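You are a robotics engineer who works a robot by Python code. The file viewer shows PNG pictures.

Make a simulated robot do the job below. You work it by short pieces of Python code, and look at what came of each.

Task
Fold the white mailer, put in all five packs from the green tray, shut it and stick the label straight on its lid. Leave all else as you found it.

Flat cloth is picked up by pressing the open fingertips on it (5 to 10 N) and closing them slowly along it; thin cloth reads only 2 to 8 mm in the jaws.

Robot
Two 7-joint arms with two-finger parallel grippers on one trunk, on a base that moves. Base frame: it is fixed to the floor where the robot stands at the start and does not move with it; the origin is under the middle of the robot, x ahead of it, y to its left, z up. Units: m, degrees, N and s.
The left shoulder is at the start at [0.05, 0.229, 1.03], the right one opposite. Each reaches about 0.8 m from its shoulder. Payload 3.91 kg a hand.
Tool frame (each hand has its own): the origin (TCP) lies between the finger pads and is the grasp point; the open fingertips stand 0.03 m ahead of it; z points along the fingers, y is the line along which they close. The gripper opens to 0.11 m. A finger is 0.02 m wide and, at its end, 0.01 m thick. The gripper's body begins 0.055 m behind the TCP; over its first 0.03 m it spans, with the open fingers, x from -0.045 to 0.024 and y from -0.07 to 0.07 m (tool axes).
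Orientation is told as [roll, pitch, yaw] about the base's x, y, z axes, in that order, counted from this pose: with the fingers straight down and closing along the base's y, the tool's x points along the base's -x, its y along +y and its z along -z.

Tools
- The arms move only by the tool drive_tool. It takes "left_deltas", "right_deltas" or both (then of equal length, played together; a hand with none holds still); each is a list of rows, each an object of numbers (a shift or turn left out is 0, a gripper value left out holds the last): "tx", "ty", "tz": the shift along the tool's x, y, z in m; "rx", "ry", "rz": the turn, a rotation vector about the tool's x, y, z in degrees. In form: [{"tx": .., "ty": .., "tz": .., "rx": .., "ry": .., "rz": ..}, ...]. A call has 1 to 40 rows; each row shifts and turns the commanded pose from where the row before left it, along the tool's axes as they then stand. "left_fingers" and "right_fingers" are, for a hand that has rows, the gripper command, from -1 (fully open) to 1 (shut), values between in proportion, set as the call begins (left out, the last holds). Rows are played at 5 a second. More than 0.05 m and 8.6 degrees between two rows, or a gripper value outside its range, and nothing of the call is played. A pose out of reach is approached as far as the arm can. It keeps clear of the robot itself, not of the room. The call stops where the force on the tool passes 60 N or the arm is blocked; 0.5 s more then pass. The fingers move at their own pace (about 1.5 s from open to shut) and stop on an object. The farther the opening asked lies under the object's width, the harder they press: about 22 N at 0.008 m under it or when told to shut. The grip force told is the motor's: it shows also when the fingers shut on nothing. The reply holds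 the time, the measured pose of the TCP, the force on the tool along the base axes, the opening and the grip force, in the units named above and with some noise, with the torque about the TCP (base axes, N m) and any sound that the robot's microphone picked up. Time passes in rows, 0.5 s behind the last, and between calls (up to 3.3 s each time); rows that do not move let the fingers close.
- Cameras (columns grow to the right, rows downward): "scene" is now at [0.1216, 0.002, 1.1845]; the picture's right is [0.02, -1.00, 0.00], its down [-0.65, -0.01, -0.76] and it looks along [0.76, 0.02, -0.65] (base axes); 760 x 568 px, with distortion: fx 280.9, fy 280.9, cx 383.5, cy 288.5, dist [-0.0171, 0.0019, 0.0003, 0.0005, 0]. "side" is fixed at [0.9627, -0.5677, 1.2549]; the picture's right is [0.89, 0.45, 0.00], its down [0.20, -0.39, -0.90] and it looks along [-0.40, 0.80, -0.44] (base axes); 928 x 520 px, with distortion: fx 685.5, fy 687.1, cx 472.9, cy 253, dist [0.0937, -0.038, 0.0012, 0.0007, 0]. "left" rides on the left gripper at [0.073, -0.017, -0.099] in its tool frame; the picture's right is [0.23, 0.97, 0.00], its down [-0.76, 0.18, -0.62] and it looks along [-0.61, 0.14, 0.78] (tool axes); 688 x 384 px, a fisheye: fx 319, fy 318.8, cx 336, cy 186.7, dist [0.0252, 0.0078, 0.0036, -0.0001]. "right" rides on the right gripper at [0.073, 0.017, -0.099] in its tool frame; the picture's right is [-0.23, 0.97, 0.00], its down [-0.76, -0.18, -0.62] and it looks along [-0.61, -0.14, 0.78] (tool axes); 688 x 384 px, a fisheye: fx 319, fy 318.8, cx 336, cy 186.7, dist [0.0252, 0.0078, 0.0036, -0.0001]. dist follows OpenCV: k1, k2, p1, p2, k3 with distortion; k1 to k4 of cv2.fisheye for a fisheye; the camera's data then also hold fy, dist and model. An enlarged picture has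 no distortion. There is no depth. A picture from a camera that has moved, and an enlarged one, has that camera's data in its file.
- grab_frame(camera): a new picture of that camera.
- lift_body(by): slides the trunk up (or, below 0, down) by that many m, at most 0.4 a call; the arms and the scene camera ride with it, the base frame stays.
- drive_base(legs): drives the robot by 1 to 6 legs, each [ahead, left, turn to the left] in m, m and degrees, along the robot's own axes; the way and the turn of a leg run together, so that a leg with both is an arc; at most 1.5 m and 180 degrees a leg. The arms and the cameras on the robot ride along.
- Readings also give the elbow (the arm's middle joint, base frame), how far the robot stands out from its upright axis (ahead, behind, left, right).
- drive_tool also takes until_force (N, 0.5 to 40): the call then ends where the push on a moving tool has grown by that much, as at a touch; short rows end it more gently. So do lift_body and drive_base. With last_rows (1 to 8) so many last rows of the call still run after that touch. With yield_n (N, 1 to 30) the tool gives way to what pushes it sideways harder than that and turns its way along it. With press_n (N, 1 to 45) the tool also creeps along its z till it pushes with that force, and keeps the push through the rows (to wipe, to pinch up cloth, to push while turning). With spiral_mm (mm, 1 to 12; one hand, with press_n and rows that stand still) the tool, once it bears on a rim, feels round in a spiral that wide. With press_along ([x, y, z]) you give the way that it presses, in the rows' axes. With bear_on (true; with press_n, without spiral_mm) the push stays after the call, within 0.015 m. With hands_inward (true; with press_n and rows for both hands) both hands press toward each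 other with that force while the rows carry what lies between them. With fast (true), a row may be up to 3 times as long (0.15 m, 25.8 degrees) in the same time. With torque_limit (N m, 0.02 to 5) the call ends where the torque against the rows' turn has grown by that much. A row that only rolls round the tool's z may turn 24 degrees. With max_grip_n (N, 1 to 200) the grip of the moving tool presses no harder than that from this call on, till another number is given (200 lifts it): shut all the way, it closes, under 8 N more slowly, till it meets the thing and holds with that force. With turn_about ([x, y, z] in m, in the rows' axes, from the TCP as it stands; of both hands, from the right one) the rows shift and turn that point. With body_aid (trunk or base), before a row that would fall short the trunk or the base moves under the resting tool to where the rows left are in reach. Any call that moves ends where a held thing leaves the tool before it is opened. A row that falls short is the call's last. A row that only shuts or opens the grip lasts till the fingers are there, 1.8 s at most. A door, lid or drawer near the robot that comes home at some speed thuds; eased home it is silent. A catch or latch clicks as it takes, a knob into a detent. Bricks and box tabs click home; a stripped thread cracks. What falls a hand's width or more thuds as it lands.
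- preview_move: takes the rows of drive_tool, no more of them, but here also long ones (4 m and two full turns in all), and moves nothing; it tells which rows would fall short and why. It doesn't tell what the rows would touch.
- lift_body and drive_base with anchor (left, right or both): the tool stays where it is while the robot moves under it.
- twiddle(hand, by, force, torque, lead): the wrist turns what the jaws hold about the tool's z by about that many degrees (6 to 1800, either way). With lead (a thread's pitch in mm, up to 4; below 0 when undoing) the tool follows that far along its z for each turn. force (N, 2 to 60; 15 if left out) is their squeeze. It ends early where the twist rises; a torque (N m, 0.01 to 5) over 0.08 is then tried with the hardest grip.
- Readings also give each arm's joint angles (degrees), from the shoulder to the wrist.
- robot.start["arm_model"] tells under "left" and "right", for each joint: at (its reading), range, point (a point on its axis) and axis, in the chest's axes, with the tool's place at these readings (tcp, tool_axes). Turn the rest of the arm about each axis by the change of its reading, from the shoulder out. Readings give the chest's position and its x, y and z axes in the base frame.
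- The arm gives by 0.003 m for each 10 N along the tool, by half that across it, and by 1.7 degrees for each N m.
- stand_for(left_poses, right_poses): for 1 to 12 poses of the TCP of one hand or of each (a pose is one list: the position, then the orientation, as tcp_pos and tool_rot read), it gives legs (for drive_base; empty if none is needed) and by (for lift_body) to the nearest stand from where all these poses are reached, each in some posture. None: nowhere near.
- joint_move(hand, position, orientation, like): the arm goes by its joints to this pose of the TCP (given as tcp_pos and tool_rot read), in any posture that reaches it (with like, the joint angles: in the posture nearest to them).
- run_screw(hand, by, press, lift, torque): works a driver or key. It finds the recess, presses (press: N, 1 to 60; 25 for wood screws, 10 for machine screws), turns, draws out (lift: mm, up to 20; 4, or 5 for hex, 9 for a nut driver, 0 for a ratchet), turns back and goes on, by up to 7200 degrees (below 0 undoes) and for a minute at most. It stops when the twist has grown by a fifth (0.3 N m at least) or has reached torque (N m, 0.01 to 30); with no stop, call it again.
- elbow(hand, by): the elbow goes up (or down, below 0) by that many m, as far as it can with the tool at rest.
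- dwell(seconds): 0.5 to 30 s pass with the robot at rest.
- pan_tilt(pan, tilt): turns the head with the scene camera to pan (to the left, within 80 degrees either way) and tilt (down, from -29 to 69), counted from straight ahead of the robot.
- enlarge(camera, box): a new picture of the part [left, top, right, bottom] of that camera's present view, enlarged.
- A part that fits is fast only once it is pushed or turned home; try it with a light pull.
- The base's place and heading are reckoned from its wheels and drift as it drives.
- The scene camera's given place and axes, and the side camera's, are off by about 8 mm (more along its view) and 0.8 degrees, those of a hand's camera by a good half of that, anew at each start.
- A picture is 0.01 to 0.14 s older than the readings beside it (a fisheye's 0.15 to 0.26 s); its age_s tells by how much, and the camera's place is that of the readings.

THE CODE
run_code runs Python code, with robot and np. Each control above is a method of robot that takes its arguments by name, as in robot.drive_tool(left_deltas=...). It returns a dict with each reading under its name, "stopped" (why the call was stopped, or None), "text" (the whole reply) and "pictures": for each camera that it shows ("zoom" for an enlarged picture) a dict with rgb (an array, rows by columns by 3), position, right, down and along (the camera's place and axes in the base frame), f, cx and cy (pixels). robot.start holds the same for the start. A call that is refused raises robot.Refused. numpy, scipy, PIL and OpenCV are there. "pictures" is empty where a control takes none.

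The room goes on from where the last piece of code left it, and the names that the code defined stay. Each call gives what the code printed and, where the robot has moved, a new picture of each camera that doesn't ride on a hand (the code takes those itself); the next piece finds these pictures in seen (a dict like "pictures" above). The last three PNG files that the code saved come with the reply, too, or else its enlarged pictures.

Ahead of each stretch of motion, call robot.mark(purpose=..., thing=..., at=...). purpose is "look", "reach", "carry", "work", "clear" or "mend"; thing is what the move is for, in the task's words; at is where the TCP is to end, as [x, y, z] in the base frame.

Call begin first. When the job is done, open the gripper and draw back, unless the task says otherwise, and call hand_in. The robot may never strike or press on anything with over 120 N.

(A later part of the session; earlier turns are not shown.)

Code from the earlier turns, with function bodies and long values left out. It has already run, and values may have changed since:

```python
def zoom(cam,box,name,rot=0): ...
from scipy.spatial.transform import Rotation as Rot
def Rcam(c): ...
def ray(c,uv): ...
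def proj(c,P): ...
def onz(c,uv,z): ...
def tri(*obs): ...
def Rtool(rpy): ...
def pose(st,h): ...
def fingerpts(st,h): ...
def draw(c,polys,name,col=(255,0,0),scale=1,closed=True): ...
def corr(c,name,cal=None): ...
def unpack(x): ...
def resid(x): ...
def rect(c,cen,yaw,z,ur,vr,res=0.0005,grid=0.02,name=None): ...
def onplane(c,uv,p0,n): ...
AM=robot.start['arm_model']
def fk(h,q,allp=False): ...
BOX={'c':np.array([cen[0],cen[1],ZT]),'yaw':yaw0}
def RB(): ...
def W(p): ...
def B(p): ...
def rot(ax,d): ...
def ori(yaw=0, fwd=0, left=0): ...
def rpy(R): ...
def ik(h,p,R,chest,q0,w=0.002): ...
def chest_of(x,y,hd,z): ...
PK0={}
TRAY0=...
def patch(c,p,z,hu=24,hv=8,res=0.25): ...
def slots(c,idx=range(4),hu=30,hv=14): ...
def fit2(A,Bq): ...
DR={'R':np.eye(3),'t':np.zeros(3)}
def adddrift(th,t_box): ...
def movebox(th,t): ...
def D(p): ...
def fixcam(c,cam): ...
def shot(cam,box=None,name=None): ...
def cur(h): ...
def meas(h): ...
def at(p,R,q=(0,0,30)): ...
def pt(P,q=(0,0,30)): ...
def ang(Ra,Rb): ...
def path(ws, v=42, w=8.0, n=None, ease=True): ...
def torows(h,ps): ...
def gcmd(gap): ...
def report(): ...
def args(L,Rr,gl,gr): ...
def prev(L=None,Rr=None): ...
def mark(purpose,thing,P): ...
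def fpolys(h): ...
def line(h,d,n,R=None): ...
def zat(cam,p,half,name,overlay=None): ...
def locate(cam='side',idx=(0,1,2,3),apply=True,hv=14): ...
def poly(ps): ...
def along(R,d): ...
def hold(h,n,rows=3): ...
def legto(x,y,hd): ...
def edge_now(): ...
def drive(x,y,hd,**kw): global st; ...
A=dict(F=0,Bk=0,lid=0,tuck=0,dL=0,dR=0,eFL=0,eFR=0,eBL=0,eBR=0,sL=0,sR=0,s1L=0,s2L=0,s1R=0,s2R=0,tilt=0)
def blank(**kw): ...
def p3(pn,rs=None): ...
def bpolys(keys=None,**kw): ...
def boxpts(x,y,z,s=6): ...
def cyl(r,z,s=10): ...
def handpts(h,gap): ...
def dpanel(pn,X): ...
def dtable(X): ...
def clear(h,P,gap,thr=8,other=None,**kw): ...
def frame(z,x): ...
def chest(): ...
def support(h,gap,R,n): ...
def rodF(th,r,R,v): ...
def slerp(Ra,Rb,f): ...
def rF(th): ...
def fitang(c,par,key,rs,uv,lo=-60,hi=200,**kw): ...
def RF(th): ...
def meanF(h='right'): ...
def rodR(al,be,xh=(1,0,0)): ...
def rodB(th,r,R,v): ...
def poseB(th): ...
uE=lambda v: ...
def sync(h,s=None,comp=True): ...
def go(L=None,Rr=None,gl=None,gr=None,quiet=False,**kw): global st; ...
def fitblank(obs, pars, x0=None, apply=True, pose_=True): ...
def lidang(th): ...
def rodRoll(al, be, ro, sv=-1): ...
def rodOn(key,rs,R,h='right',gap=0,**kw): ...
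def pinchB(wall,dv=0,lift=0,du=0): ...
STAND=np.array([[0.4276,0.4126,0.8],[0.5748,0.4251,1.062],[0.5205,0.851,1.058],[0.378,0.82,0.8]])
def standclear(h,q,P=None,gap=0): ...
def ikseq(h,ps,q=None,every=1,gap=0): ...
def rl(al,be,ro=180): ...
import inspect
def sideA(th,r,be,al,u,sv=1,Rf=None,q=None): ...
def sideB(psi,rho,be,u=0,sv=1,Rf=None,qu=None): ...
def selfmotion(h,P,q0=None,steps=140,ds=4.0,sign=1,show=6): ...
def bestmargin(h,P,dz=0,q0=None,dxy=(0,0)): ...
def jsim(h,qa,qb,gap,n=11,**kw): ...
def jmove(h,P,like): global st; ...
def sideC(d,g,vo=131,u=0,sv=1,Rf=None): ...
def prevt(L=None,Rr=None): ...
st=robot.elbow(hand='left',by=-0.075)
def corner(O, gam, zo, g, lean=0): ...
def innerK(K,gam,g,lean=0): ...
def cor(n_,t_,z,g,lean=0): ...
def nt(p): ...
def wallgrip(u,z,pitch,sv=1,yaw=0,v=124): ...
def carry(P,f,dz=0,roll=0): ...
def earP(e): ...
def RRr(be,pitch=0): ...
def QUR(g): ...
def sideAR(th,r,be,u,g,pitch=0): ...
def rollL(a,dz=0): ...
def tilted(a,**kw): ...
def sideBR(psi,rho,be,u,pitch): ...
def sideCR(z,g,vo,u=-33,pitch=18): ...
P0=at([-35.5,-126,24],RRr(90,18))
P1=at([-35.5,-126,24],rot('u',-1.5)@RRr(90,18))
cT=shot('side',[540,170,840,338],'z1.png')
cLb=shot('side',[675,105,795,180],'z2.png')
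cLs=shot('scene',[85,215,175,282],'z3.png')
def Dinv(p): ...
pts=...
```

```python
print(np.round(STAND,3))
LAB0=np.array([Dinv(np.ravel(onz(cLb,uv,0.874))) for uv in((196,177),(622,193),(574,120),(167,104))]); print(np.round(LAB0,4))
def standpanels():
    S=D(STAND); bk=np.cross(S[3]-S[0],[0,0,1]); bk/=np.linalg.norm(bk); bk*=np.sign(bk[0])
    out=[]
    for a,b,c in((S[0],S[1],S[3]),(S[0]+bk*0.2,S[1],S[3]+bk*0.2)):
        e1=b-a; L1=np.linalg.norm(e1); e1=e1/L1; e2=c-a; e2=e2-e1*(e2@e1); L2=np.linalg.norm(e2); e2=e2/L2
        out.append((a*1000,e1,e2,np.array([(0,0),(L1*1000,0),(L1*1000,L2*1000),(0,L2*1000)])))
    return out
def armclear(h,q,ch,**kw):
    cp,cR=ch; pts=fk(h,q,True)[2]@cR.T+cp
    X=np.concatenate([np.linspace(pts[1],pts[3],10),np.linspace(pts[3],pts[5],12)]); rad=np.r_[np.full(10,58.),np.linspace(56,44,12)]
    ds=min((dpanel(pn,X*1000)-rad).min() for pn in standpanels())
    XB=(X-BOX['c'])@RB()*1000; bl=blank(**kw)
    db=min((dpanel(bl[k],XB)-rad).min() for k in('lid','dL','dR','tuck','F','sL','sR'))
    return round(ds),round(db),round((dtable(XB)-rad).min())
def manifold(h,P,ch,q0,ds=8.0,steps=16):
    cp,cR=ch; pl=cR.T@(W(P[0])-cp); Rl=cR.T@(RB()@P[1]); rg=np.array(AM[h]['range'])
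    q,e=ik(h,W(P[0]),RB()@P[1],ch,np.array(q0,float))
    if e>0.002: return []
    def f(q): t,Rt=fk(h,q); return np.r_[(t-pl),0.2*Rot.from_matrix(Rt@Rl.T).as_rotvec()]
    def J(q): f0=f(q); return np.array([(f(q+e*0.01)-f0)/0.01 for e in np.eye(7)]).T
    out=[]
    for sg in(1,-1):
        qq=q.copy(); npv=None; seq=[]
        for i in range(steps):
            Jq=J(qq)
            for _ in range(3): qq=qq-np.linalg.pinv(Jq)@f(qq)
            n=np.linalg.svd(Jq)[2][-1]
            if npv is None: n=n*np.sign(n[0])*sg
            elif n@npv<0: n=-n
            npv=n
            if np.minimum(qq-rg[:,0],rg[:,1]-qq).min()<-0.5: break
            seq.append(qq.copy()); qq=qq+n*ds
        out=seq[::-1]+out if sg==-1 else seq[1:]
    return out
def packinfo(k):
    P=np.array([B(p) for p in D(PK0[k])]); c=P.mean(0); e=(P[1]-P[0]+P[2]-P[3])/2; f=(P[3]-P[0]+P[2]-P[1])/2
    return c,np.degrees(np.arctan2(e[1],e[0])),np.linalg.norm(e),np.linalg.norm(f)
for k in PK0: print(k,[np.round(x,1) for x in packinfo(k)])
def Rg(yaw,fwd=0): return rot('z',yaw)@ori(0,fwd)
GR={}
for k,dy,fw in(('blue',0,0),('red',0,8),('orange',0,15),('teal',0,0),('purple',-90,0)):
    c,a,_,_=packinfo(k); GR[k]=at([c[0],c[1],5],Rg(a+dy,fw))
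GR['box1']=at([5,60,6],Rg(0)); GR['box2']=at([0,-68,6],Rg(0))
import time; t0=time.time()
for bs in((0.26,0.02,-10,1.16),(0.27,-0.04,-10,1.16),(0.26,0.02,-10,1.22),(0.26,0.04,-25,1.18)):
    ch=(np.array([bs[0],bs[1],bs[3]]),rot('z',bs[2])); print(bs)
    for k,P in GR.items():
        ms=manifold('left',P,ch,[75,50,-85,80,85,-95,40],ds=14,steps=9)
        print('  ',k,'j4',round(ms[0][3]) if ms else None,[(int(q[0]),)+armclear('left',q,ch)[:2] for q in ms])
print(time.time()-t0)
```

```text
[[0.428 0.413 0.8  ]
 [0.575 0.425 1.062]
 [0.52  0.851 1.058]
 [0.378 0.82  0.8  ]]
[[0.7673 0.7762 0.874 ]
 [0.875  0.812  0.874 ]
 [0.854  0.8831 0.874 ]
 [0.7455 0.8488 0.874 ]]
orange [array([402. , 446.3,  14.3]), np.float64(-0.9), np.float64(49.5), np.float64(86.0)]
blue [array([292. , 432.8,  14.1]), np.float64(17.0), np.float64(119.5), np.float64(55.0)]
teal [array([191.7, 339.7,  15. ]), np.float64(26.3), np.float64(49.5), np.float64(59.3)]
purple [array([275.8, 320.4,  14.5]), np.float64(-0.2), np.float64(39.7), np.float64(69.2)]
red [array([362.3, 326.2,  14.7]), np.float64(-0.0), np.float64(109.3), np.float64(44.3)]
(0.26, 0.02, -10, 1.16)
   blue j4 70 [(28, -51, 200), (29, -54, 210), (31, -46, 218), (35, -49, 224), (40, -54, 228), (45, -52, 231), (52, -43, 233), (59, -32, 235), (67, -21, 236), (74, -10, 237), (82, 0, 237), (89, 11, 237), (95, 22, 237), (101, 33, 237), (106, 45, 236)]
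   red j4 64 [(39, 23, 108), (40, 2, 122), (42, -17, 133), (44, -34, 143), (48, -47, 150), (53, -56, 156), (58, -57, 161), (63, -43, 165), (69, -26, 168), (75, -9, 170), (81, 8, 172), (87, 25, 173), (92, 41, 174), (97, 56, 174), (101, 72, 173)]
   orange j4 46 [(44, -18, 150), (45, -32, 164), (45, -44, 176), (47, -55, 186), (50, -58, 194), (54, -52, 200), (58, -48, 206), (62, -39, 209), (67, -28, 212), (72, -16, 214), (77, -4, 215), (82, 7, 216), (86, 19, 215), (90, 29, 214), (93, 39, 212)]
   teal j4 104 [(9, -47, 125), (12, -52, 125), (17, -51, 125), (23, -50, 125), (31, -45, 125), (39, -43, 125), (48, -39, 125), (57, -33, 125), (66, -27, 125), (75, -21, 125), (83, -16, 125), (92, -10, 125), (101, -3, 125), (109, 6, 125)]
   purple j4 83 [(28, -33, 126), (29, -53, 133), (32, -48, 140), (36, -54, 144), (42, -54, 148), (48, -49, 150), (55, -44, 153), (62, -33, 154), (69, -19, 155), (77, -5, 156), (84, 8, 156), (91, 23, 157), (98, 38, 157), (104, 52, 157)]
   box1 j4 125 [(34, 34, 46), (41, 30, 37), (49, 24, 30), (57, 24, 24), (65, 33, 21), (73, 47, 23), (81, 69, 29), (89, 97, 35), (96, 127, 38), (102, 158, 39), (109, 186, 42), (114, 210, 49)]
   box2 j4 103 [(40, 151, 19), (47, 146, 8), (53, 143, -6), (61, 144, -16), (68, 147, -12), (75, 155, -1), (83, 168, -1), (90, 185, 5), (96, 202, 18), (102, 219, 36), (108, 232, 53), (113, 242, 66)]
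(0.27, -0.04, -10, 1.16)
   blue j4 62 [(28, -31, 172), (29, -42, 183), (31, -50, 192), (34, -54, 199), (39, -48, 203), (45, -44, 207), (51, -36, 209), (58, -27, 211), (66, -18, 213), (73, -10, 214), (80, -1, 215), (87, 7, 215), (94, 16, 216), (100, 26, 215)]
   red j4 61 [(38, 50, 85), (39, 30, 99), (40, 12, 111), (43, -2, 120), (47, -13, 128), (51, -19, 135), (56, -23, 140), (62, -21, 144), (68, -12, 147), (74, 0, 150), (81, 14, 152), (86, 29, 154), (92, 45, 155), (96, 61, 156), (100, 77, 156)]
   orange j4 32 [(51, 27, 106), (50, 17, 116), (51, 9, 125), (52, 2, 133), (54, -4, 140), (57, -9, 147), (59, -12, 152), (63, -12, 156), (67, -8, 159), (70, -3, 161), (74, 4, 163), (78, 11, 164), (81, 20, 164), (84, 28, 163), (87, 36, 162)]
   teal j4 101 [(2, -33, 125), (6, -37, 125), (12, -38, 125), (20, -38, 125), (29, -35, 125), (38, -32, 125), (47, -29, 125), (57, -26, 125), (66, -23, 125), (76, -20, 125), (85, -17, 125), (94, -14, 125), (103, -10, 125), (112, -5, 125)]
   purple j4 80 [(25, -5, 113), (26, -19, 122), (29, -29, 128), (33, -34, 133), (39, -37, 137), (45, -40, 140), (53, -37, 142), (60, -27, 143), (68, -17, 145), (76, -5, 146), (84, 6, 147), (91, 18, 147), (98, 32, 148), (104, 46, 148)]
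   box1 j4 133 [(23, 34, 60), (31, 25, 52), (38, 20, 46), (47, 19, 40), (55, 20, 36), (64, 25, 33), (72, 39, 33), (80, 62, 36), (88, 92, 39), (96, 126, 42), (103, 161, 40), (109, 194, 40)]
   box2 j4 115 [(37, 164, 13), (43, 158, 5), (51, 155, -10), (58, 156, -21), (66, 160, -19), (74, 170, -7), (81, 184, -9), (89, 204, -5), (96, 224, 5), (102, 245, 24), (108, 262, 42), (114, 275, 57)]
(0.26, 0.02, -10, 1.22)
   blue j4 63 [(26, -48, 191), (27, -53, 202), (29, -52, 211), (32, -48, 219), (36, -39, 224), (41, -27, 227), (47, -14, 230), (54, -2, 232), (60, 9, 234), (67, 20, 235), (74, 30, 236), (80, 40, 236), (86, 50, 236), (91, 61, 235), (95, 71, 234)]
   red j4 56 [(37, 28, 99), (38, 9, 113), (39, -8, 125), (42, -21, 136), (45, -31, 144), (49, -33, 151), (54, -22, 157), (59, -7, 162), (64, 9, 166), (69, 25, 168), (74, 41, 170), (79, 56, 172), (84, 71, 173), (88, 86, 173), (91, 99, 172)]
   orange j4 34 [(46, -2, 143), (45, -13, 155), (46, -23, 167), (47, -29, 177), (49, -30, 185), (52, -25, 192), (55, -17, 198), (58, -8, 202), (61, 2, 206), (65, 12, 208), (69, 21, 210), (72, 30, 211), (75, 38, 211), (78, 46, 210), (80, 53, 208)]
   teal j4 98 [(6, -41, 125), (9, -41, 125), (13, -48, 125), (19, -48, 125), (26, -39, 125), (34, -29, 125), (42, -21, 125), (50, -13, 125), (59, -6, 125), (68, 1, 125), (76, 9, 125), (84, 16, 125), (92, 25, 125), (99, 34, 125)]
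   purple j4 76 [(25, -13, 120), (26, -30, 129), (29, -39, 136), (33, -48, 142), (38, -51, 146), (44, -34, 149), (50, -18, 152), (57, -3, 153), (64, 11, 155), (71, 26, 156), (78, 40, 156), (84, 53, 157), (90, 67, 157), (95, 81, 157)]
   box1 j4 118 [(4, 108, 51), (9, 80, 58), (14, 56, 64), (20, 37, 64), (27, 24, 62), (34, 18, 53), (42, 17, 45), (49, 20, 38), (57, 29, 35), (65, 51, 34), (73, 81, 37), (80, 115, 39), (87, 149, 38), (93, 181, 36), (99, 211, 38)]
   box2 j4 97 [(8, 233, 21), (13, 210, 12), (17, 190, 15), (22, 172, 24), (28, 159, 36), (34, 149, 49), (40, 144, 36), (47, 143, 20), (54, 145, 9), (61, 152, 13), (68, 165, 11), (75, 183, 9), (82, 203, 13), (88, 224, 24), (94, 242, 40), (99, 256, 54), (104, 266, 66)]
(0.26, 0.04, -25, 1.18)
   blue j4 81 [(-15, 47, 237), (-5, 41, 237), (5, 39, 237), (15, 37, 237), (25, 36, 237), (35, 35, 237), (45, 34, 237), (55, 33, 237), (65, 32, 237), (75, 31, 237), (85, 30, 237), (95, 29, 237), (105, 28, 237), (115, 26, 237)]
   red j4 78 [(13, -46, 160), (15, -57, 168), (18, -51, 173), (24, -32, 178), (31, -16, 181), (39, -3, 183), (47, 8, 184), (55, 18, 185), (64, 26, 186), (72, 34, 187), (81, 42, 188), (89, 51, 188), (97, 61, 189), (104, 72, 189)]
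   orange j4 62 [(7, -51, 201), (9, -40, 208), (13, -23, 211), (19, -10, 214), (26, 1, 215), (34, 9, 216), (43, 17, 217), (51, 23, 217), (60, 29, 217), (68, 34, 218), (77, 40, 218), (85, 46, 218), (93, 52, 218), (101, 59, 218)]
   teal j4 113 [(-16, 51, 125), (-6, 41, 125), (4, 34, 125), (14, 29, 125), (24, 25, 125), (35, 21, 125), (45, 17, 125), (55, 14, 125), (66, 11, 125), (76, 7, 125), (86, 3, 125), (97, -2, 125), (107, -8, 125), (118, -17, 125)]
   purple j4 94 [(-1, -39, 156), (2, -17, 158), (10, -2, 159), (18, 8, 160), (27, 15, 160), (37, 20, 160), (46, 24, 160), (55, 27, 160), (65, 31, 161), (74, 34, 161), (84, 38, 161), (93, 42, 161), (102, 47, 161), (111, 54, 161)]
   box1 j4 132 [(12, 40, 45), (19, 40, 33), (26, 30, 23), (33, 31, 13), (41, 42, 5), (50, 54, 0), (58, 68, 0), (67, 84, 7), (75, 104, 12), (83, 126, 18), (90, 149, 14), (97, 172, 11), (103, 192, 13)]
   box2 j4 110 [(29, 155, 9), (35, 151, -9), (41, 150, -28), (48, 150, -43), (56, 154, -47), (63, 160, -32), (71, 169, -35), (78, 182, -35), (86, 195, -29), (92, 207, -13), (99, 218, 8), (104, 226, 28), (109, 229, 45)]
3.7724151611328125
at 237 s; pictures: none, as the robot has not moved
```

```python
def survey(h,bs,G_,q0):
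    ch=(np.array([bs[0],bs[1],bs[3]]),rot('z',bs[2])); print(h,bs)
    for k,P in G_.items():
        ms=manifold(h,P,ch,q0,ds=18,steps=7)
        print('  ',k,('j4 %d j7 %d'%(ms[len(ms)//2][3],ms[len(ms)//2][6])) if ms else None,[(int(q[0]),)+armclear(h,q,ch)[:2] for q in ms])
def grasps(spec):
    o={}
    for k,dy,fw in spec:
        c,a,_,_=packinfo(k); o[k]=at([c[0],c[1],5],Rg(a+dy,fw))
    return o
GL=grasps((('blue',0,0),('red',0,10),('orange',0,22),('teal',-90,-15),('purple',-90,0))); GL['box1']=at([5,60,6],Rg(0)); GL['box2']=at([0,-68,6],Rg(0))
survey('left',(0.27,0.0,-5,1.27),GL,[75,50,-85,80,85,-95,40])
c0=BOX['c'].copy()
for shv,bs in((0,(0.215,0.40,30,1.16)),(-100,(0.22,0.36,35,1.18)),(-100,(0.22,0.36,35,1.24))):
    BOX['c']=c0+RB()@np.array([0,shv,0])/1000
    G_=grasps((('blue',0,0),('red',0,0),('orange',0,10),('teal',0,0),('purple',-90,0))); G_['box1']=at([5,60,6],Rg(0)); G_['box2']=at([0,-68,6],Rg(0))
    print('shift',shv); survey('right',bs,G_,[75,40,-85,80,-95,95,-120])
BOX['c']=c0
```

```text
left (0.27, 0.0, -5, 1.27)
   blue j4 47 j7 24 [(33, -18, 166), (34, -32, 181), (37, -34, 193), (40, -22, 203), (45, -7, 210), (51, 6, 215), (57, 19, 219), (63, 32, 221), (69, 44, 222), (75, 56, 223), (79, 67, 222), (83, 77, 220)]
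   red j4 43 j7 18 [(41, 54, 89), (42, 37, 104), (44, 23, 117), (47, 16, 128), (51, 18, 137), (55, 26, 144), (61, 39, 150), (66, 53, 154), (71, 69, 157), (75, 84, 158), (78, 98, 159), (81, 111, 158)]
   orange j4 17 j7 -14 [(50, 24, 149), (50, 21, 155), (51, 19, 161), (52, 18, 165), (53, 19, 170), (55, 21, 173), (57, 25, 176), (60, 28, 178), (62, 32, 179), (64, 37, 179), (66, 41, 179), (67, 45, 178)]
   teal j4 82 j7 -18 [(19, 9, 85), (23, -6, 91), (29, -17, 94), (36, -20, 96), (44, -10, 97), (53, 6, 98), (62, 24, 98), (71, 41, 98), (79, 60, 98), (86, 79, 98)]
   purple j4 64 j7 -61 [(28, 21, 106), (30, 1, 119), (34, -13, 129), (39, -18, 136), (46, -8, 142), (53, 9, 146), (60, 28, 149), (68, 46, 151), (75, 63, 153), (81, 81, 153), (86, 98, 153)]
   box1 j4 111 j7 96 [(-2, 175, 64), (2, 132, 64), (9, 96, 64), (17, 65, 64), (26, 43, 64), (35, 30, 64), (45, 26, 56), (55, 41, 51), (64, 75, 48), (73, 120, 48), (82, 170, 43), (89, 216, 42)]
   box2 j4 91 j7 99 [(4, 256, 60), (10, 220, 51), (17, 190, 54), (24, 167, 65), (32, 152, 69), (40, 146, 57), (49, 148, 42), (58, 162, 36), (66, 187, 27), (75, 219, 27), (82, 251, 39), (89, 278, 53), (95, 297, 66)]
shift 0
right (0.215, 0.4, 30, 1.16)
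   blue j4 75 j7 -137 [(39, 67, 39), (41, 87, 8), (45, 102, -17), (50, 116, -35), (57, 126, -40), (64, 133, -15), (71, 139, 13), (79, 142, 24), (87, 144, 42), (93, 144, 66), (99, 142, 95), (104, 139, 126)]
   red j4 60 j7 -141 [(45, 133, -5), (46, 150, -27), (49, 163, -41), (53, 173, -43), (59, 179, -31), (65, 184, -12), (71, 186, -9), (78, 188, -4), (85, 188, 10), (91, 186, 29), (96, 183, 52), (100, 179, 77)]
   orange j4 45 j7 -133 [(55, 71, 58), (58, 88, 42), (61, 102, 31), (65, 109, 29), (69, 115, 36), (74, 119, 50), (79, 121, 67), (84, 122, 86), (88, 121, 104), (92, 118, 121)]
   teal j4 108 j7 -137 [(19, 107, -17), (23, 109, -25), (29, 109, -35), (37, 109, -35), (47, 109, -26), (57, 110, -17), (67, 110, -19), (78, 110, -19), (88, 110, -12), (98, 110, 4), (107, 110, 29)]
   purple j4 88 j7 -35 [(28, 145, -21), (30, 159, -43), (34, 170, -53), (40, 176, -50), (47, 181, -43), (56, 183, -28), (65, 185, -30), (74, 187, -30), (84, 187, -24), (92, 188, -5), (100, 188, 20), (107, 187, 48)]
   box1 j4 129 j7 -145 [(-10, 239, 64), (-2, 239, 64), (9, 239, 64), (22, 239, 64), (36, 239, 64), (50, 239, 64), (64, 239, 64), (77, 239, 64), (90, 239, 64), (103, 239, 64), (114, 239, 64)]
   box2 None []
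shift -100
right (0.22, 0.36, 35, 1.18)
   blue j4 74 j7 -133 [(37, 80, 113), (39, 98, 85), (43, 114, 63), (48, 126, 47), (55, 135, 42), (62, 142, 51), (69, 147, 71), (77, 150, 96), (84, 152, 124), (91, 153, 151), (97, 151, 177), (101, 147, 201)]
   red j4 62 j7 -136 [(41, 154, 68), (42, 173, 44), (45, 186, 24), (50, 194, 13), (55, 201, 17), (62, 205, 32), (69, 208, 52), (76, 209, 75), (83, 209, 93), (89, 208, 111), (94, 205, 133), (99, 201, 158)]
   orange j4 45 j7 -130 [(53, 88, 140), (56, 104, 127), (59, 118, 118), (63, 127, 116), (67, 133, 119), (72, 137, 128), (77, 140, 140), (82, 141, 155), (86, 140, 171), (90, 137, 187)]
   teal j4 108 j7 -131 [(16, 109, 29), (20, 109, 5), (26, 109, -9), (35, 110, -14), (44, 110, -4), (54, 110, 4), (65, 110, 6), (76, 110, 17), (86, 110, 35), (96, 110, 62), (104, 110, 97)]
   purple j4 89 j7 -30 [(24, 157, 37), (26, 169, 7), (31, 177, -12), (36, 183, -23), (44, 186, -15), (53, 188, 4), (62, 189, 15), (72, 189, 22), (81, 189, 37), (90, 189, 57), (98, 189, 85), (105, 189, 117)]
   box1 j4 118 j7 -164 [(14, 253, 64), (26, 253, 64), (39, 253, 64), (52, 253, 64), (66, 253, 64), (78, 253, 64), (91, 253, 64)]
   box2 None []
shift -100
right (0.22, 0.36, 35, 1.24)
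   blue j4 67 j7 -137 [(34, 75, 124), (36, 94, 98), (40, 109, 77), (45, 122, 67), (51, 131, 70), (57, 138, 83), (64, 144, 105), (71, 148, 130), (78, 149, 158), (84, 150, 185), (89, 149, 211)]
   red j4 53 j7 -140 [(39, 146, 83), (41, 165, 64), (43, 180, 52), (47, 192, 50), (52, 201, 57), (58, 207, 72), (64, 211, 90), (70, 214, 109), (76, 215, 124), (81, 215, 142), (85, 212, 163), (89, 208, 184)]
   orange j4 31 j7 -136 [(54, 75, 169), (55, 88, 162), (58, 99, 158), (61, 108, 158), (64, 115, 162), (67, 121, 170), (71, 124, 180), (74, 126, 190), (77, 127, 202), (80, 125, 213)]
   teal j4 101 j7 -133 [(12, 109, 50), (16, 109, 28), (23, 109, 14), (31, 109, 17), (40, 110, 24), (50, 110, 23), (60, 110, 32), (70, 110, 49), (80, 110, 74), (88, 110, 105), (96, 110, 142)]
   purple j4 82 j7 -32 [(21, 151, 60), (23, 164, 33), (27, 174, 13), (32, 180, 8), (39, 184, 21), (47, 187, 33), (56, 188, 37), (65, 189, 50), (74, 189, 68), (82, 189, 92), (90, 189, 121), (95, 189, 152)]
   box1 j4 110 j7 -153 [(-2, 280, 64), (0, 280, 64), (6, 280, 64), (17, 280, 64), (31, 280, 64), (45, 280, 64), (58, 280, 64), (72, 280, 64), (84, 280, 64), (95, 280, 64)]
   box2 None []
at 237 s; pictures: none, as the robot has not moved
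```

```python
def simseq(h,ps,ch,q,gap=0,show=0,**kw):
    out=[]; rg=np.array(AM[h]['range'])
    for i,(p,R) in enumerate(ps):
        q,e=ik(h,W(p),RB()@R,ch,q); c=armclear(h,q,ch,**kw)
        H=np.concatenate(list(handpts(h,gap).values()))@R.T+p; hs=min(dpanel(pn,BOX['c']*1000+H@RB().T).min() for pn in standpanels())
        out.append((e*1000,np.minimum(q-rg[:,0],rg[:,1]-q).min(),min(c[0],hs),c[1],c[2]))
        if show and i%show==0: print('   ',i,np.round(pt((p,R))).astype(int),np.round(q).astype(int),np.round(out[-1]).astype(int))
    o=np.array(out); print('  end',np.round(q).astype(int),'err %.1f margin %.0f stand %.0f box %.0f table %.0f'%(o[:,0].max(),o[:,1].min(),o[:,2].min(),o[:,3].min(),o[:,4].min())); return q
SPEC={'blue':(0,0,0,(8,64,3)),'red':(0,8,0,(8,-3,3)),'teal':(-90,0,0,(0,-68,3)),'orange':(0,20,-6,(32,32,15)),'purple':(-90,0,0,(-28,-3,15))}
def gpose(k,dz=0):
    dy,fw,du,_=SPEC[k]; c,a,_,_=packinfo(k); R=Rg(a+dy,fw); e=rot('z',a)[:,0]
    return at([c[0]+du*e[0],c[1]+du*e[1],4.5+10*np.sin(np.radians(abs(fw)))+dz],R)
def ppose(k,dz=0,yaw=0):
    dy,fw,du,c=SPEC[k]; return at([c[0]+du,c[1],c[2]+2.5+10*np.sin(np.radians(abs(fw)))+dz],Rg(yaw,fw))
def via(Pa,Pb,f,p): return at(p,slerp(Pa[1],Pb[1],f))
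def togo(k,P0):   # from the box (hand clear above it) to the pack
    g=gpose(k); return [P0,via(P0,g,0.25,[5,175,108]),via(P0,g,0.6,[75,290,75]),gpose(k,42),g]
def tobox(k):
    g=gpose(k); p=ppose(k); return [g,gpose(k,38),via(g,p,0.45,[75,290,78]),via(g,p,0.8,[8,185,110]),ppose(k,110-pt(p)[2]),p]
for bs in((0.265,0.0,-8,1.26),(0.265,0.01,-14,1.26),(0.26,-0.01,-10,1.24)):
    ch=(np.array([bs[0],bs[1],bs[3]]),rot('z',bs[2])); print(bs)
    P0=at([0,124,110],Rg(0)); q=np.array([90,60,-100,125,90,-70,60.]); q,_=ik('left',W(P0[0]),RB()@P0[1],ch,q); print(np.round(q))
    for k in SPEC:
        print(' ',k,end=''); q=simseq('left',path(togo(k,P0),v=45),ch,q,70); print('       ',end=''); q=simseq('left',path(tobox(k),v=45),ch,q,60); P0=ppose(k,110-pt(ppose(k))[2])
```

```text
(0.265, 0.0, -8, 1.26)
[  75.   48. -107.  136.   63.  -79.  108.]
  blue  end [  67   57 -103   52  101  -57   26] err 0.0 margin 5 stand 35 box 91 table 181
         end [  63   33 -109  115   53  -72  108] err 0.0 margin 4 stand 36 box 44 table 182
  red  end [ 68  43 -99  45  93 -54  19] err 0.0 margin 3 stand 43 box 79 table 180
         end [  59   20 -105  108   46  -80  114] err 1.7 margin 0 stand 43 box 43 table 181
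  teal  end [  71   67 -110   91   80  -53  -20] err 0.0 margin 1 stand 20 box 67 table 181
         end [  61    9 -103   94   59  -76  108] err 0.0 margin 4 stand 30 box 25 table 182
  orange  end [ 62  47 -92  30 104 -42  -7] err 0.0 margin 1 stand 20 box 37 table 171
         end [ 48  27 -98 117  26 -92 112] err 21.5 margin 0 stand 9 box 61 table 184
  purple  end [ 62  55 -91  68  83 -62 -59] err 16.3 margin 0 stand 18 box 90 table 181
         end [ 50  21 -95 111  49 -86 108] err 0.0 margin 5 stand 26 box 46 table 194
(0.265, 0.01, -14, 1.26)
[  74.   53. -107.  139.   60.  -79.  113.]
  blue  end [  67   67 -106   60  102  -53   29] err 0.0 margin 1 stand 37 box 91 table 181
         end [  61   37 -108  118   51  -72  113] err 0.0 margin 0 stand 40 box 37 table 182
  red  end [  67   54 -100   55   91  -51   25] err 1.8 margin 0 stand 46 box 75 table 180
         end [  55   24 -102  111   43  -83  117] err 16.2 margin 0 stand 46 box 30 table 181
  teal  end [  62   76 -102   95   77  -52  -17] err 11.0 margin 0 stand 24 box 56 table 181
         end [ 57  14 -98  97  55 -80 110] err 0.0 margin 1 stand 30 box 13 table 182
  orange  end [ 56  60 -87  43  98 -40   2] err 9.2 margin 0 stand 24 box 23 table 171
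         end [ 41  30 -91 119  22 -96 111] err 35.4 margin 0 stand -10 box 54 table 184
  purple  end [ 50  63 -77  75  78 -64 -56] err 30.0 margin 0 stand -1 box 75 table 181
         end [ 42  25 -86 113  43 -91 108] err 0.0 margin 1 stand 8 box 38 table 187
(0.26, -0.01, -10, 1.24)
[  79.   53. -106.  139.   66.  -79.  107.]
  blue  end [  70   62 -104   54  102  -58   25] err 0.0 margin 2 stand 31 box 91 table 181
         end [  66   37 -109  119   55  -72  109] err 0.0 margin 1 stand 31 box 42 table 182
  red  end [ 70  49 -99  49  93 -55  19] err 0.0 margin 0 stand 41 box 79 table 180
         end [  61   24 -104  113   47  -82  115] err 13.5 margin 0 stand 39 box 36 table 181
  teal  end [  68   73 -103   93   80  -56  -22] err 8.7 margin 0 stand 10 box 64 table 181
         end [  62   14 -100  100   59  -79  109] err 0.0 margin 2 stand 22 box 20 table 182
  orange  end [ 61  53 -87  34 100 -44  -6] err 6.3 margin 0 stand 17 box 31 table 171
         end [ 47  31 -93 122  26 -96 110] err 36.1 margin 0 stand -4 box 59 table 184
  purple  end [ 56  59 -79  71  79 -67 -60] err 30.7 margin 0 stand 5 box 82 table 181
         end [ 47  26 -88 116  48 -91 107] err 0.0 margin 2 stand 7 box 42 table 187
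at 237 s; pictures: none, as the robot has not moved
```

```python
def togo(k,P0):
    g=gpose(k); tg=pt(g); return [P0,via(P0,g,0.3,[-5,185,108]),via(P0,g,0.7,[0.4*tg[0],0.35*185+0.65*tg[1]-10,80]),gpose(k,42),g]
def tobox(k):
    g=gpose(k); p=ppose(k); tg=pt(g); return [g,gpose(k,38),via(g,p,0.35,[0.4*tg[0],0.35*185+0.65*tg[1]-10,82]),via(g,p,0.75,[0,190,110]),ppose(k,110-pt(p)[2]),p]
B0={k:(v.copy() if k=='c' else v) for k,v in BOX.items()}
for bs,bx in(((0.265,-0.01,-8,1.26),(0.73,-0.05,-4)),((0.265,0.01,-12,1.27),(0.73,-0.05,-6)),((0.27,-0.03,-8,1.24),(0.73,-0.06,-4))):
    BOX['c']=np.array([bx[0],bx[1],0.7998]); BOX['yaw']=bx[2]
    ch=(np.array([bs[0],bs[1],bs[3]]),rot('z',bs[2])); print(bs,bx)
    P0=at([-40,124,110],Rg(0)); q=np.array([88,45,-100,100,90,-80,60.]); q,_=ik('left',W(P0[0]),RB()@P0[1],ch,q); print(np.round(q))
    for k in SPEC:
        print(' ',k,end=''); q=simseq('left',path(togo(k,P0),v=45),ch,q,70); print('       ',end=''); q=simseq('left',path(tobox(k),v=45),ch,q,60); P0=ppose(k,110-pt(ppose(k))[2])
BOX.update(B0)
```

```text
(0.265, -0.01, -8, 1.26) (0.73, -0.05, -4)
[  81.   39. -104.  106.   78.  -74.   74.]
  blue  end [  66   57 -101   49  101  -58   23] err 0.0 margin 40 stand 35 box 115 table 181
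         end [  70   21 -105   78   75  -66   66] err 0.0 margin 39 stand 48 box 61 table 182
  red  end [ 67  44 -98  44  93 -54  17] err 0.0 margin 40 stand 57 box 93 table 180
         end [  68   12 -104   76   64  -66   78] err 0.0 margin 35 stand 65 box 91 table 181
  teal  end [  71   68 -110   90   81  -52  -22] err 0.0 margin 37 stand 20 box 116 table 181
         end [  68   -2 -103   58   77  -68   69] err 0.0 margin 21 stand 30 box 69 table 182
  orange  end [ 61  46 -91  25 106 -43 -11] err 0.0 margin 23 stand 28 box 98 table 171
         end [  65   20 -101   88   45  -68   85] err 0.0 margin 28 stand 38 box 104 table 184
  purple  end [  69   55 -104   67   90  -57  -60] err 0.0 margin 31 stand 47 box 143 table 181
         end [  69   13 -103   80   72  -70   76] err 0.0 margin 36 stand 57 box 99 table 194
(0.265, 0.01, -12, 1.27) (0.73, -0.05, -6)
[  80.   41. -104.  106.   77.  -73.   75.]
  blue  end [  65   63 -103   56  101  -54   28] err 0.0 margin 39 stand 50 box 114 table 181
         end [  69   22 -105   77   74  -64   67] err 0.0 margin 41 stand 62 box 61 table 182
  red  end [  66   49 -100   50   92  -51   23] err 0.0 margin 40 stand 64 box 93 table 180
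         end [  67   13 -104   76   63  -65   79] err 0.0 margin 36 stand 74 box 91 table 181
  teal  end [  70   71 -112   93   79  -50  -17] err 0.0 margin 35 stand 30 box 115 table 181
         end [  67    0 -103   58   76  -67   69] err 0.0 margin 23 stand 35 box 69 table 182
  orange  end [ 60  54 -96  38 105 -38  -2] err 0.0 margin 33 stand 40 box 98 table 171
         end [  64   22 -101   88   44  -67   87] err 0.0 margin 28 stand 54 box 104 table 184
  purple  end [  69   59 -106   72   90  -54  -56] err 0.0 margin 31 stand 59 box 143 table 181
         end [  68   15 -103   79   71  -69   77] err 0.0 margin 38 stand 69 box 99 table 194
(0.27, -0.03, -8, 1.24) (0.73, -0.06, -4)
[  84.   42. -103.  110.   79.  -76.   74.]
  blue  end [  68   60 -101   51  102  -60   21] err 0.0 margin 37 stand 28 box 115 table 181
         end [  72   24 -104   83   75  -67   68] err 0.0 margin 38 stand 41 box 61 table 182
  red  end [ 69  48 -98  47  93 -55  16] err 0.0 margin 38 stand 52 box 93 table 180
         end [  71   15 -104   82   64  -68   80] err 0.0 margin 34 stand 58 box 91 table 181
  teal  end [  73   72 -109   92   82  -55  -25] err 0.0 margin 35 stand 14 box 116 table 181
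         end [  71    2 -103   65   77  -70   72] err 0.0 margin 25 stand 25 box 69 table 182
  orange  end [ 63  50 -92  28 107 -44 -12] err 0.0 margin 26 stand 24 box 98 table 171
         end [  67   23 -101   93   46  -70   86] err 0.0 margin 25 stand 32 box 104 table 184
  purple  end [  71   59 -103   70   91  -59  -62] err 0.0 margin 28 stand 40 box 143 table 181
         end [  71   16 -102   85   72  -72   78] err 0.0 margin 35 stand 49 box 99 table 194
at 237 s; pictures: none, as the robot has not moved
```

```python
qL=np.array(st['left_joint angles']); qR=np.array(st['right_joint angles']); x0,y0,h0=st['robot x, y, heading']
for f in np.linspace(0,1,5):
    ch=(np.array([x0+(0.265-x0)*f,y0+(0.01-y0)*f,1.27]),rot('z',h0+(-12-h0)*f)); print(f,armclear('left',qL,ch)[0],np.round(fk('left',qL,True)[2][3]@ch[1].T+ch[0],3))
c=shot('side',[0,120,330,520],'z1.png')
cp,cR=chest()
def onrob(c,uv,lat=0): 
    P=np.ravel(onplane(c,uv,cp+cR[:,1]*lat,cR[:,1])); d=cR.T@(P-cp); return round(d[0],3),round(P[2],3)
c0=shot('side',None,None)
for nm,uv in(('knee front',(222,378)),('knee top',(178,320)),('waist ring',(108,232)),('chest low',(150,110)),('hip',(118,300))): print(nm,onrob(c0,uv),onrob(c0,uv,-0.06))
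print(st['trunk travel left (down, up)'])
```

```text
0.0 199 [0.339 0.326 1.158]
0.25 145 [0.411 0.343 1.158]
0.5 91 [0.481 0.356 1.158]
0.75 59 [0.548 0.364 1.158]
1.0 62 [0.612 0.368 1.158]
knee front (np.float64(0.236), np.float64(0.752)) (np.float64(0.285), np.float64(0.805))
knee top (np.float64(0.192), np.float64(0.826)) (np.float64(0.246), np.float64(0.871))
waist ring (np.float64(0.127), np.float64(0.93)) (np.float64(0.188), np.float64(0.964))
chest low (np.float64(0.217), np.float64(1.074)) (np.float64(0.269), np.float64(1.092))
hip (np.float64(0.116), np.float64(0.842)) (np.float64(0.178), np.float64(0.885))
[-0.382, 0.121]
at 237 s; pictures: z1.png
```

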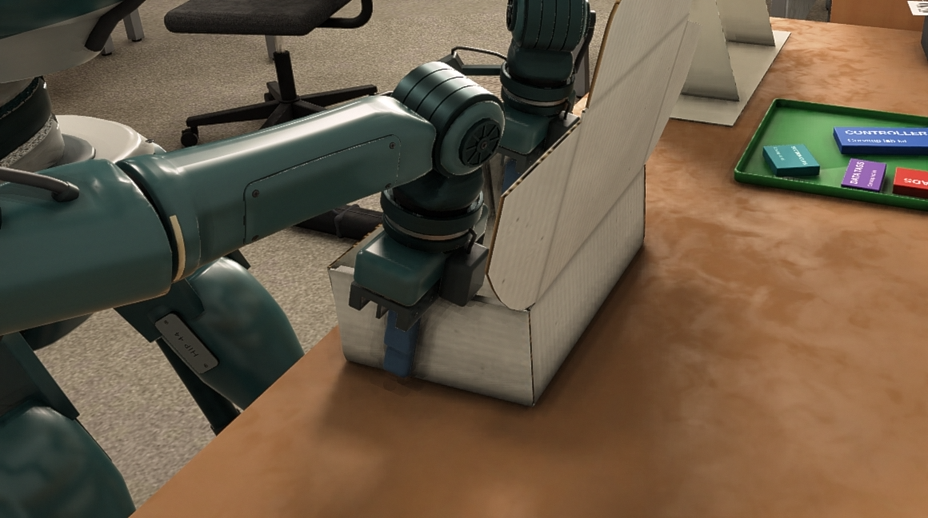

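```python
import inspect
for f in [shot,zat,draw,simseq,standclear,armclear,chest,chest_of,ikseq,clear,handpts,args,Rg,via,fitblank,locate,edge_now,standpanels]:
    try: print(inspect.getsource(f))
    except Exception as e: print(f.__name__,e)
print(st['text'])
shot('scene',None,'a.png'); shot('side',None,'b.png')
```

```text
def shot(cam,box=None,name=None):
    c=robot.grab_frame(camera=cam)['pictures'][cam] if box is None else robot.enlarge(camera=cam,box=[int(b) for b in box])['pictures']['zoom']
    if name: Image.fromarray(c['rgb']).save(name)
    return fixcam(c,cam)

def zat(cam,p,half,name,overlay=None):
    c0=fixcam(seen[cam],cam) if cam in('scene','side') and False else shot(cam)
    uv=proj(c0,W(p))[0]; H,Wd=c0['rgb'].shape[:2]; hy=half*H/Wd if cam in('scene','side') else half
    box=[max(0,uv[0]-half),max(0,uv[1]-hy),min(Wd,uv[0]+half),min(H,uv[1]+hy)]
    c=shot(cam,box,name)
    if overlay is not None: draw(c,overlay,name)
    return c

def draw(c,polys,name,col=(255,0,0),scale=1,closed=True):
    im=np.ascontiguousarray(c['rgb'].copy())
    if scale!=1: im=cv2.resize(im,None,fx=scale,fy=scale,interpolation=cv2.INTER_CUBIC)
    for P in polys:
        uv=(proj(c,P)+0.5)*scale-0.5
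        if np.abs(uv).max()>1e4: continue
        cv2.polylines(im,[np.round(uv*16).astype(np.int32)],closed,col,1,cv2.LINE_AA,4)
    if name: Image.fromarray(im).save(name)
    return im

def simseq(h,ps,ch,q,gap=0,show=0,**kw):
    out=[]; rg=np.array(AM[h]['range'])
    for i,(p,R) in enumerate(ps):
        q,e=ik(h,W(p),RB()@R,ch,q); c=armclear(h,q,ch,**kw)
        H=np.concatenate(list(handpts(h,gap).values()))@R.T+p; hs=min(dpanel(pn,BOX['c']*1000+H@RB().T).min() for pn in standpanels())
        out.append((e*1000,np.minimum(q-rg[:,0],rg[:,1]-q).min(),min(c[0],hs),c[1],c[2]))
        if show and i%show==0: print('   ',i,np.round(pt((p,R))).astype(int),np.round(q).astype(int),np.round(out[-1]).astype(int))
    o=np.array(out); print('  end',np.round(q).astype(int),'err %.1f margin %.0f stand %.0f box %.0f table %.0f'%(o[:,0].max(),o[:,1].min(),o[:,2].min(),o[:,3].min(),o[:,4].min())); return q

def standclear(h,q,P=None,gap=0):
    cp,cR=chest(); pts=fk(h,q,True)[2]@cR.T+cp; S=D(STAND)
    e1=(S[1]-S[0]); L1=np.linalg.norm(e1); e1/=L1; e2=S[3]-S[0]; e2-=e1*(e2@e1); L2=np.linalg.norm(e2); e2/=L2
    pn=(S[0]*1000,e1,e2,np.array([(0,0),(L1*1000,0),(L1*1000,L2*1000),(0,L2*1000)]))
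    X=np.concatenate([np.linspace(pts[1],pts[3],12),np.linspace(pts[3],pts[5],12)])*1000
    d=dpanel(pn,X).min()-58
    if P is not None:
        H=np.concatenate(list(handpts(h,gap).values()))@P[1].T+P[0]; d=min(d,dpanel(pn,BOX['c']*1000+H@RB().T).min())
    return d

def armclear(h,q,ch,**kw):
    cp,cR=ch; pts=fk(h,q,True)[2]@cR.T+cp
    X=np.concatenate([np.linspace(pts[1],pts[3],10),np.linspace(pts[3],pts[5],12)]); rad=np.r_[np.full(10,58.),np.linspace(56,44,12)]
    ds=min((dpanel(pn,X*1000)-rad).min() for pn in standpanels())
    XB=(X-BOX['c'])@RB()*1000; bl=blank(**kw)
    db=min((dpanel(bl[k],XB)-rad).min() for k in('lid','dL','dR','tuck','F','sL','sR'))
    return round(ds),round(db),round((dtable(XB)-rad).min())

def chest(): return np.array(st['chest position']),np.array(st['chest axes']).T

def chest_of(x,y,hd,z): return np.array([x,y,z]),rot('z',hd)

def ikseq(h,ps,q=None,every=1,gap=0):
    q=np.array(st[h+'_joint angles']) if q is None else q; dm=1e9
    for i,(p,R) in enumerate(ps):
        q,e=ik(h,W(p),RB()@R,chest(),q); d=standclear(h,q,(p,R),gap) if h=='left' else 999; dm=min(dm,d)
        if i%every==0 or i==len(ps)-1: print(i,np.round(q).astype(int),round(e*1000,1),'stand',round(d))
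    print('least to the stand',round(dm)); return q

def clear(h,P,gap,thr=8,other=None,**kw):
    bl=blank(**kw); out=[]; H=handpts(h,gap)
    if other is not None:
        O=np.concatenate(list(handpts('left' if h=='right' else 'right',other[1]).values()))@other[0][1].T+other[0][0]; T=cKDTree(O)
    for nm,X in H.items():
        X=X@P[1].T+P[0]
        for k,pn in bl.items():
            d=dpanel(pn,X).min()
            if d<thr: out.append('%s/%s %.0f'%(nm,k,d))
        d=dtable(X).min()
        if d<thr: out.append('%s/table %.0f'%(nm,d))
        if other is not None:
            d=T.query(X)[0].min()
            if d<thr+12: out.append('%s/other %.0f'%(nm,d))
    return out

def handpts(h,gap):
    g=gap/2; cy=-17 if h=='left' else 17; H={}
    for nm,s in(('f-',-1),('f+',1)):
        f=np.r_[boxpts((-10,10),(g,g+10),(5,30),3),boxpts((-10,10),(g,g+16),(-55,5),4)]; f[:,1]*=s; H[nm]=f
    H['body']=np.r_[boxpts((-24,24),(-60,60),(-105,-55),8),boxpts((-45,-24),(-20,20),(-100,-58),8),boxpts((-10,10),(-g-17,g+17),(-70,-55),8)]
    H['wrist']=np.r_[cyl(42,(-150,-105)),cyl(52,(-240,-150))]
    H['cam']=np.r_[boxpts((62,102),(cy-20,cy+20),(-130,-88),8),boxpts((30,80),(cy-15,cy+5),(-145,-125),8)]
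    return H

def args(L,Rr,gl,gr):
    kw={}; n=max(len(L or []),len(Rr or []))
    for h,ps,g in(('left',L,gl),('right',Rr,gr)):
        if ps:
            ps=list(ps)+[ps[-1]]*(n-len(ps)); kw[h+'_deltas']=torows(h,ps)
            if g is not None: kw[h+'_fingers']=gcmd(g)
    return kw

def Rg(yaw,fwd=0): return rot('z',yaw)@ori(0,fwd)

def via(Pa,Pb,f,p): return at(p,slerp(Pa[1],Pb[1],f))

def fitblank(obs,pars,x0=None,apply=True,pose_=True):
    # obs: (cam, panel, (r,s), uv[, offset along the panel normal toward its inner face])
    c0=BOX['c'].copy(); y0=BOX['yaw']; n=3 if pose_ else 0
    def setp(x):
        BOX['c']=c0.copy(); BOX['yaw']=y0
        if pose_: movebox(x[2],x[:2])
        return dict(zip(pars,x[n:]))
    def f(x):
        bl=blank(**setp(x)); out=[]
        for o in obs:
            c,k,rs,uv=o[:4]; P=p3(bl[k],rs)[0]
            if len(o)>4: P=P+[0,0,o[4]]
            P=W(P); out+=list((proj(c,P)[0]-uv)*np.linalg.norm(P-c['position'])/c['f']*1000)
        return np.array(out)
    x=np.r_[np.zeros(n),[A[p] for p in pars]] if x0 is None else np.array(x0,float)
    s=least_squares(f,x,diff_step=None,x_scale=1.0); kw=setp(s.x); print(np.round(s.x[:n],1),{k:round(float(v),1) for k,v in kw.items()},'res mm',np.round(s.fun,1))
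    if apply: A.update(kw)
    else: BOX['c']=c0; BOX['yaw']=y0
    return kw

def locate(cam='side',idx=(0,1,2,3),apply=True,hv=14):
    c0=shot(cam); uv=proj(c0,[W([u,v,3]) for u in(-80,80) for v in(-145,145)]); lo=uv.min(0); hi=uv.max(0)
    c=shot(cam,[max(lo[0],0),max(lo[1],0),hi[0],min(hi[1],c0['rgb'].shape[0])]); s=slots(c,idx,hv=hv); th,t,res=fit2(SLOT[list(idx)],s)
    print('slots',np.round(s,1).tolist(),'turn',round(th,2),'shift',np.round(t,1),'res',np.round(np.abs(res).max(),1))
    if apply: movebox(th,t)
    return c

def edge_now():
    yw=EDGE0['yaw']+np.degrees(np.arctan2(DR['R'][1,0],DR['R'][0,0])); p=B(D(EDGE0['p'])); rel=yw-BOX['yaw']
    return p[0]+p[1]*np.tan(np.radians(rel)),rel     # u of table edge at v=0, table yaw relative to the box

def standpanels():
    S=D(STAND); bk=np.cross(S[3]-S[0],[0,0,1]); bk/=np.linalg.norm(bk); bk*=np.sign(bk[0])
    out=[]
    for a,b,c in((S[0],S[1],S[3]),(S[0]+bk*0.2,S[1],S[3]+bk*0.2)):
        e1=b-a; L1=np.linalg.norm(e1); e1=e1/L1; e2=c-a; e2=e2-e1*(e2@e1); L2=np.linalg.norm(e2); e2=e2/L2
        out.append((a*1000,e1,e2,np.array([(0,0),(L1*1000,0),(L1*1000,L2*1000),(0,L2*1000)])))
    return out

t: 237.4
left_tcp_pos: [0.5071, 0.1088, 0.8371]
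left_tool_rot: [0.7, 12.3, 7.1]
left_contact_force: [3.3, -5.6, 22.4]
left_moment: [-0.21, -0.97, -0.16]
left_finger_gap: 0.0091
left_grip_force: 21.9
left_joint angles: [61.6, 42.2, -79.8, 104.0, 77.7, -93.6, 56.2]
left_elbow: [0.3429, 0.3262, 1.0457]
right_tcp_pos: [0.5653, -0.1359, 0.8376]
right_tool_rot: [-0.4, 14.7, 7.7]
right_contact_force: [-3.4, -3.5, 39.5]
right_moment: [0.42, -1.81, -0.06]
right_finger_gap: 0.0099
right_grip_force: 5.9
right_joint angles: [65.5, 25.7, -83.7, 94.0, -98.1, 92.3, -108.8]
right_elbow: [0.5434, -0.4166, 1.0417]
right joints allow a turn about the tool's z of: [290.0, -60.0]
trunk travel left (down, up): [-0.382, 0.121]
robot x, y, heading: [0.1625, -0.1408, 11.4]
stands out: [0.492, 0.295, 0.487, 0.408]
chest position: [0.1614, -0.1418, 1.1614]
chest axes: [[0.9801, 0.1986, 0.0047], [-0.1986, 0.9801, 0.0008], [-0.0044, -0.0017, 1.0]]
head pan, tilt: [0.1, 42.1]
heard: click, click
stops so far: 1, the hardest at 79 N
at 237 s; pictures: a.png, b.png
```

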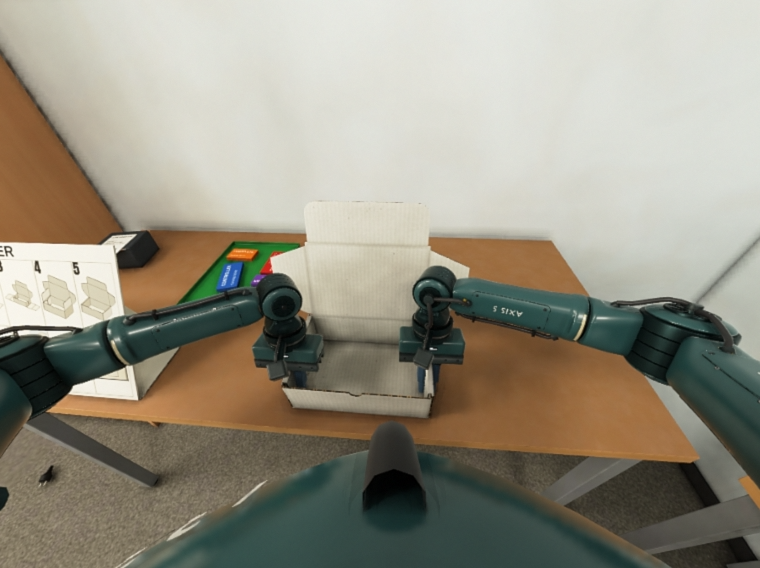

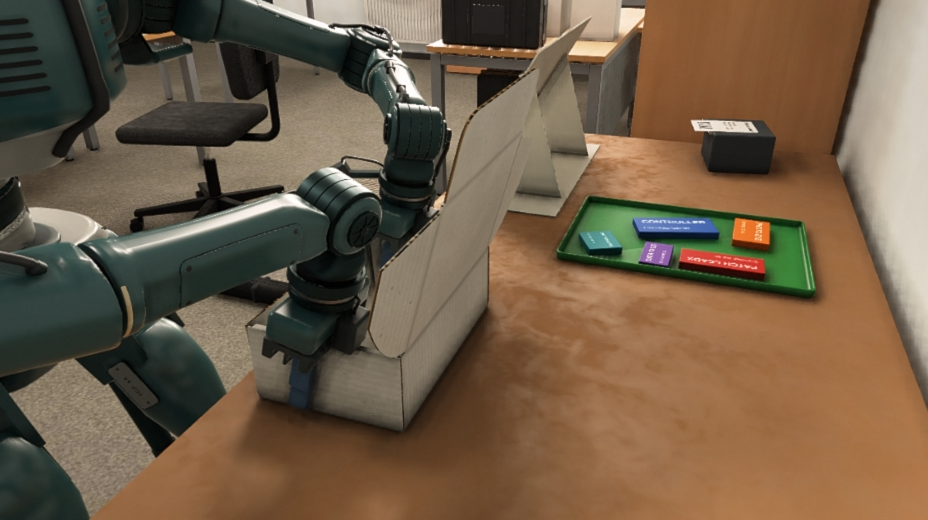

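```python
P=cur('left'); robot.mark(purpose='carry',thing='white mailer',at=[round(float(x),4) for x in (W(P[0])+[0,0,0.107])])
st=robot.lift_body(by=0.107); sync('left'); sync('right'); report(); print(st['text'])
```

```text
t 239.3 stopped: None
left tcp [-50.2 126.9 130. ] tip [-58.2 127.4 101.1] err [-0.2 -1.1 -0. ] 0.0 F [-1.  -7.1 -0.1] M [-0.28  0.35 -0.03] gap 0.0091 grip 22.1 q [ 61  41 -81 102  79 -94  55]
right tcp [ -26.6 -124.9  127.3] tip [ -36.  -125.1   98.8] err [0.2 1.  0.1] 0.0 F [1.2 6.9 0.3] M [ 0.47 -0.23 -0.13] gap 0.0105 grip 7.5 q [  64   25  -84   91  -97   92 -111]
   | stops so far: 1, the hardest at 79 N
t: 239.3
left_tcp_pos: [0.5048, 0.1107, 0.9298]
left_tool_rot: [0.9, 15.6, 7.3]
left_contact_force: [0.0, -7.2, -0.1]
left_moment: [-0.33, 0.31, -0.03]
left_finger_gap: 0.0091
left_grip_force: 22.1
left_joint angles: [60.9, 41.3, -80.8, 101.6, 78.9, -93.9, 55.2]
left_elbow: [0.3427, 0.3258, 1.1493]
right_tcp_pos: [0.5628, -0.1354, 0.9271]
right_tool_rot: [-0.5, 18.3, 7.7]
right_contact_force: [0.2, 7.0, 0.3]
right_moment: [0.5, -0.16, -0.13]
right_finger_gap: 0.0105
right_grip_force: 7.5
right_joint angles: [63.9, 24.8, -84.3, 90.8, -96.9, 91.8, -110.8]
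right_elbow: [0.5395, -0.4117, 1.1426]
trunk travel left (down, up): [-0.489, 0.014]
robot x, y, heading: [0.1625, -0.1407, 11.4]
stands out: [0.503, 0.295, 0.484, 0.403]
chest position: [0.1655, -0.1396, 1.2671]
chest axes: [[0.98, 0.1988, -0.0003], [-0.1988, 0.98, -0.0001], [0.0003, 0.0001, 1.0]]
head pan, tilt: [0.1, 42.1]
stops so far: 1, the hardest at 79 N
at 239 s; pictures: scene, side
```

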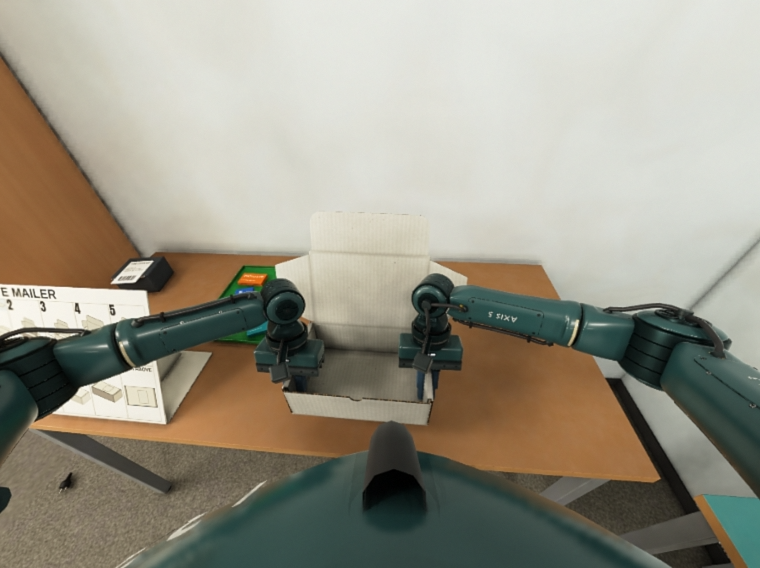

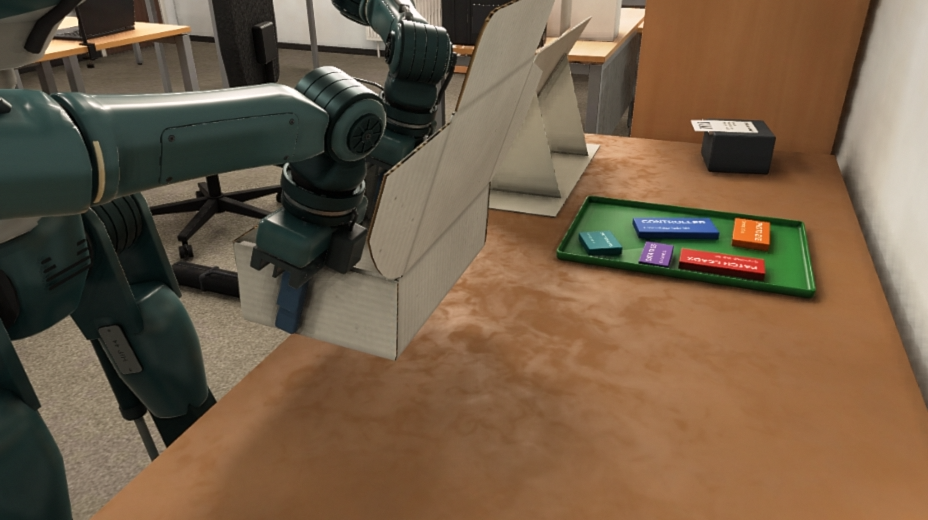

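```python
c=shot('side',[0,150,330,520],'a.png')
x0,y0,h0=st['robot x, y, heading']; Rr0=rot('z',h0)
# grid in the plane lateral=+0.11 (left leg) : ahead 0..0.3, z 0.4..0.9
polys=[]
for a in (0.05,0.1,0.15,0.2):
    polys.append(np.array([np.array([x0,y0,0])+Rr0@[a,0.12,z] for z in np.linspace(0.4,0.95,10)]))
for z in (0.5,0.6,0.7,0.8,0.9):
    polys.append(np.array([np.array([x0,y0,0])+Rr0@[a,0.12,z] for a in np.linspace(0.0,0.25,6)]))
im=draw(c,polys,'a.png',closed=False)
print(c['rgb'].shape)
```

```text
(518, 928, 3)
at 239 s; pictures: a.png
```

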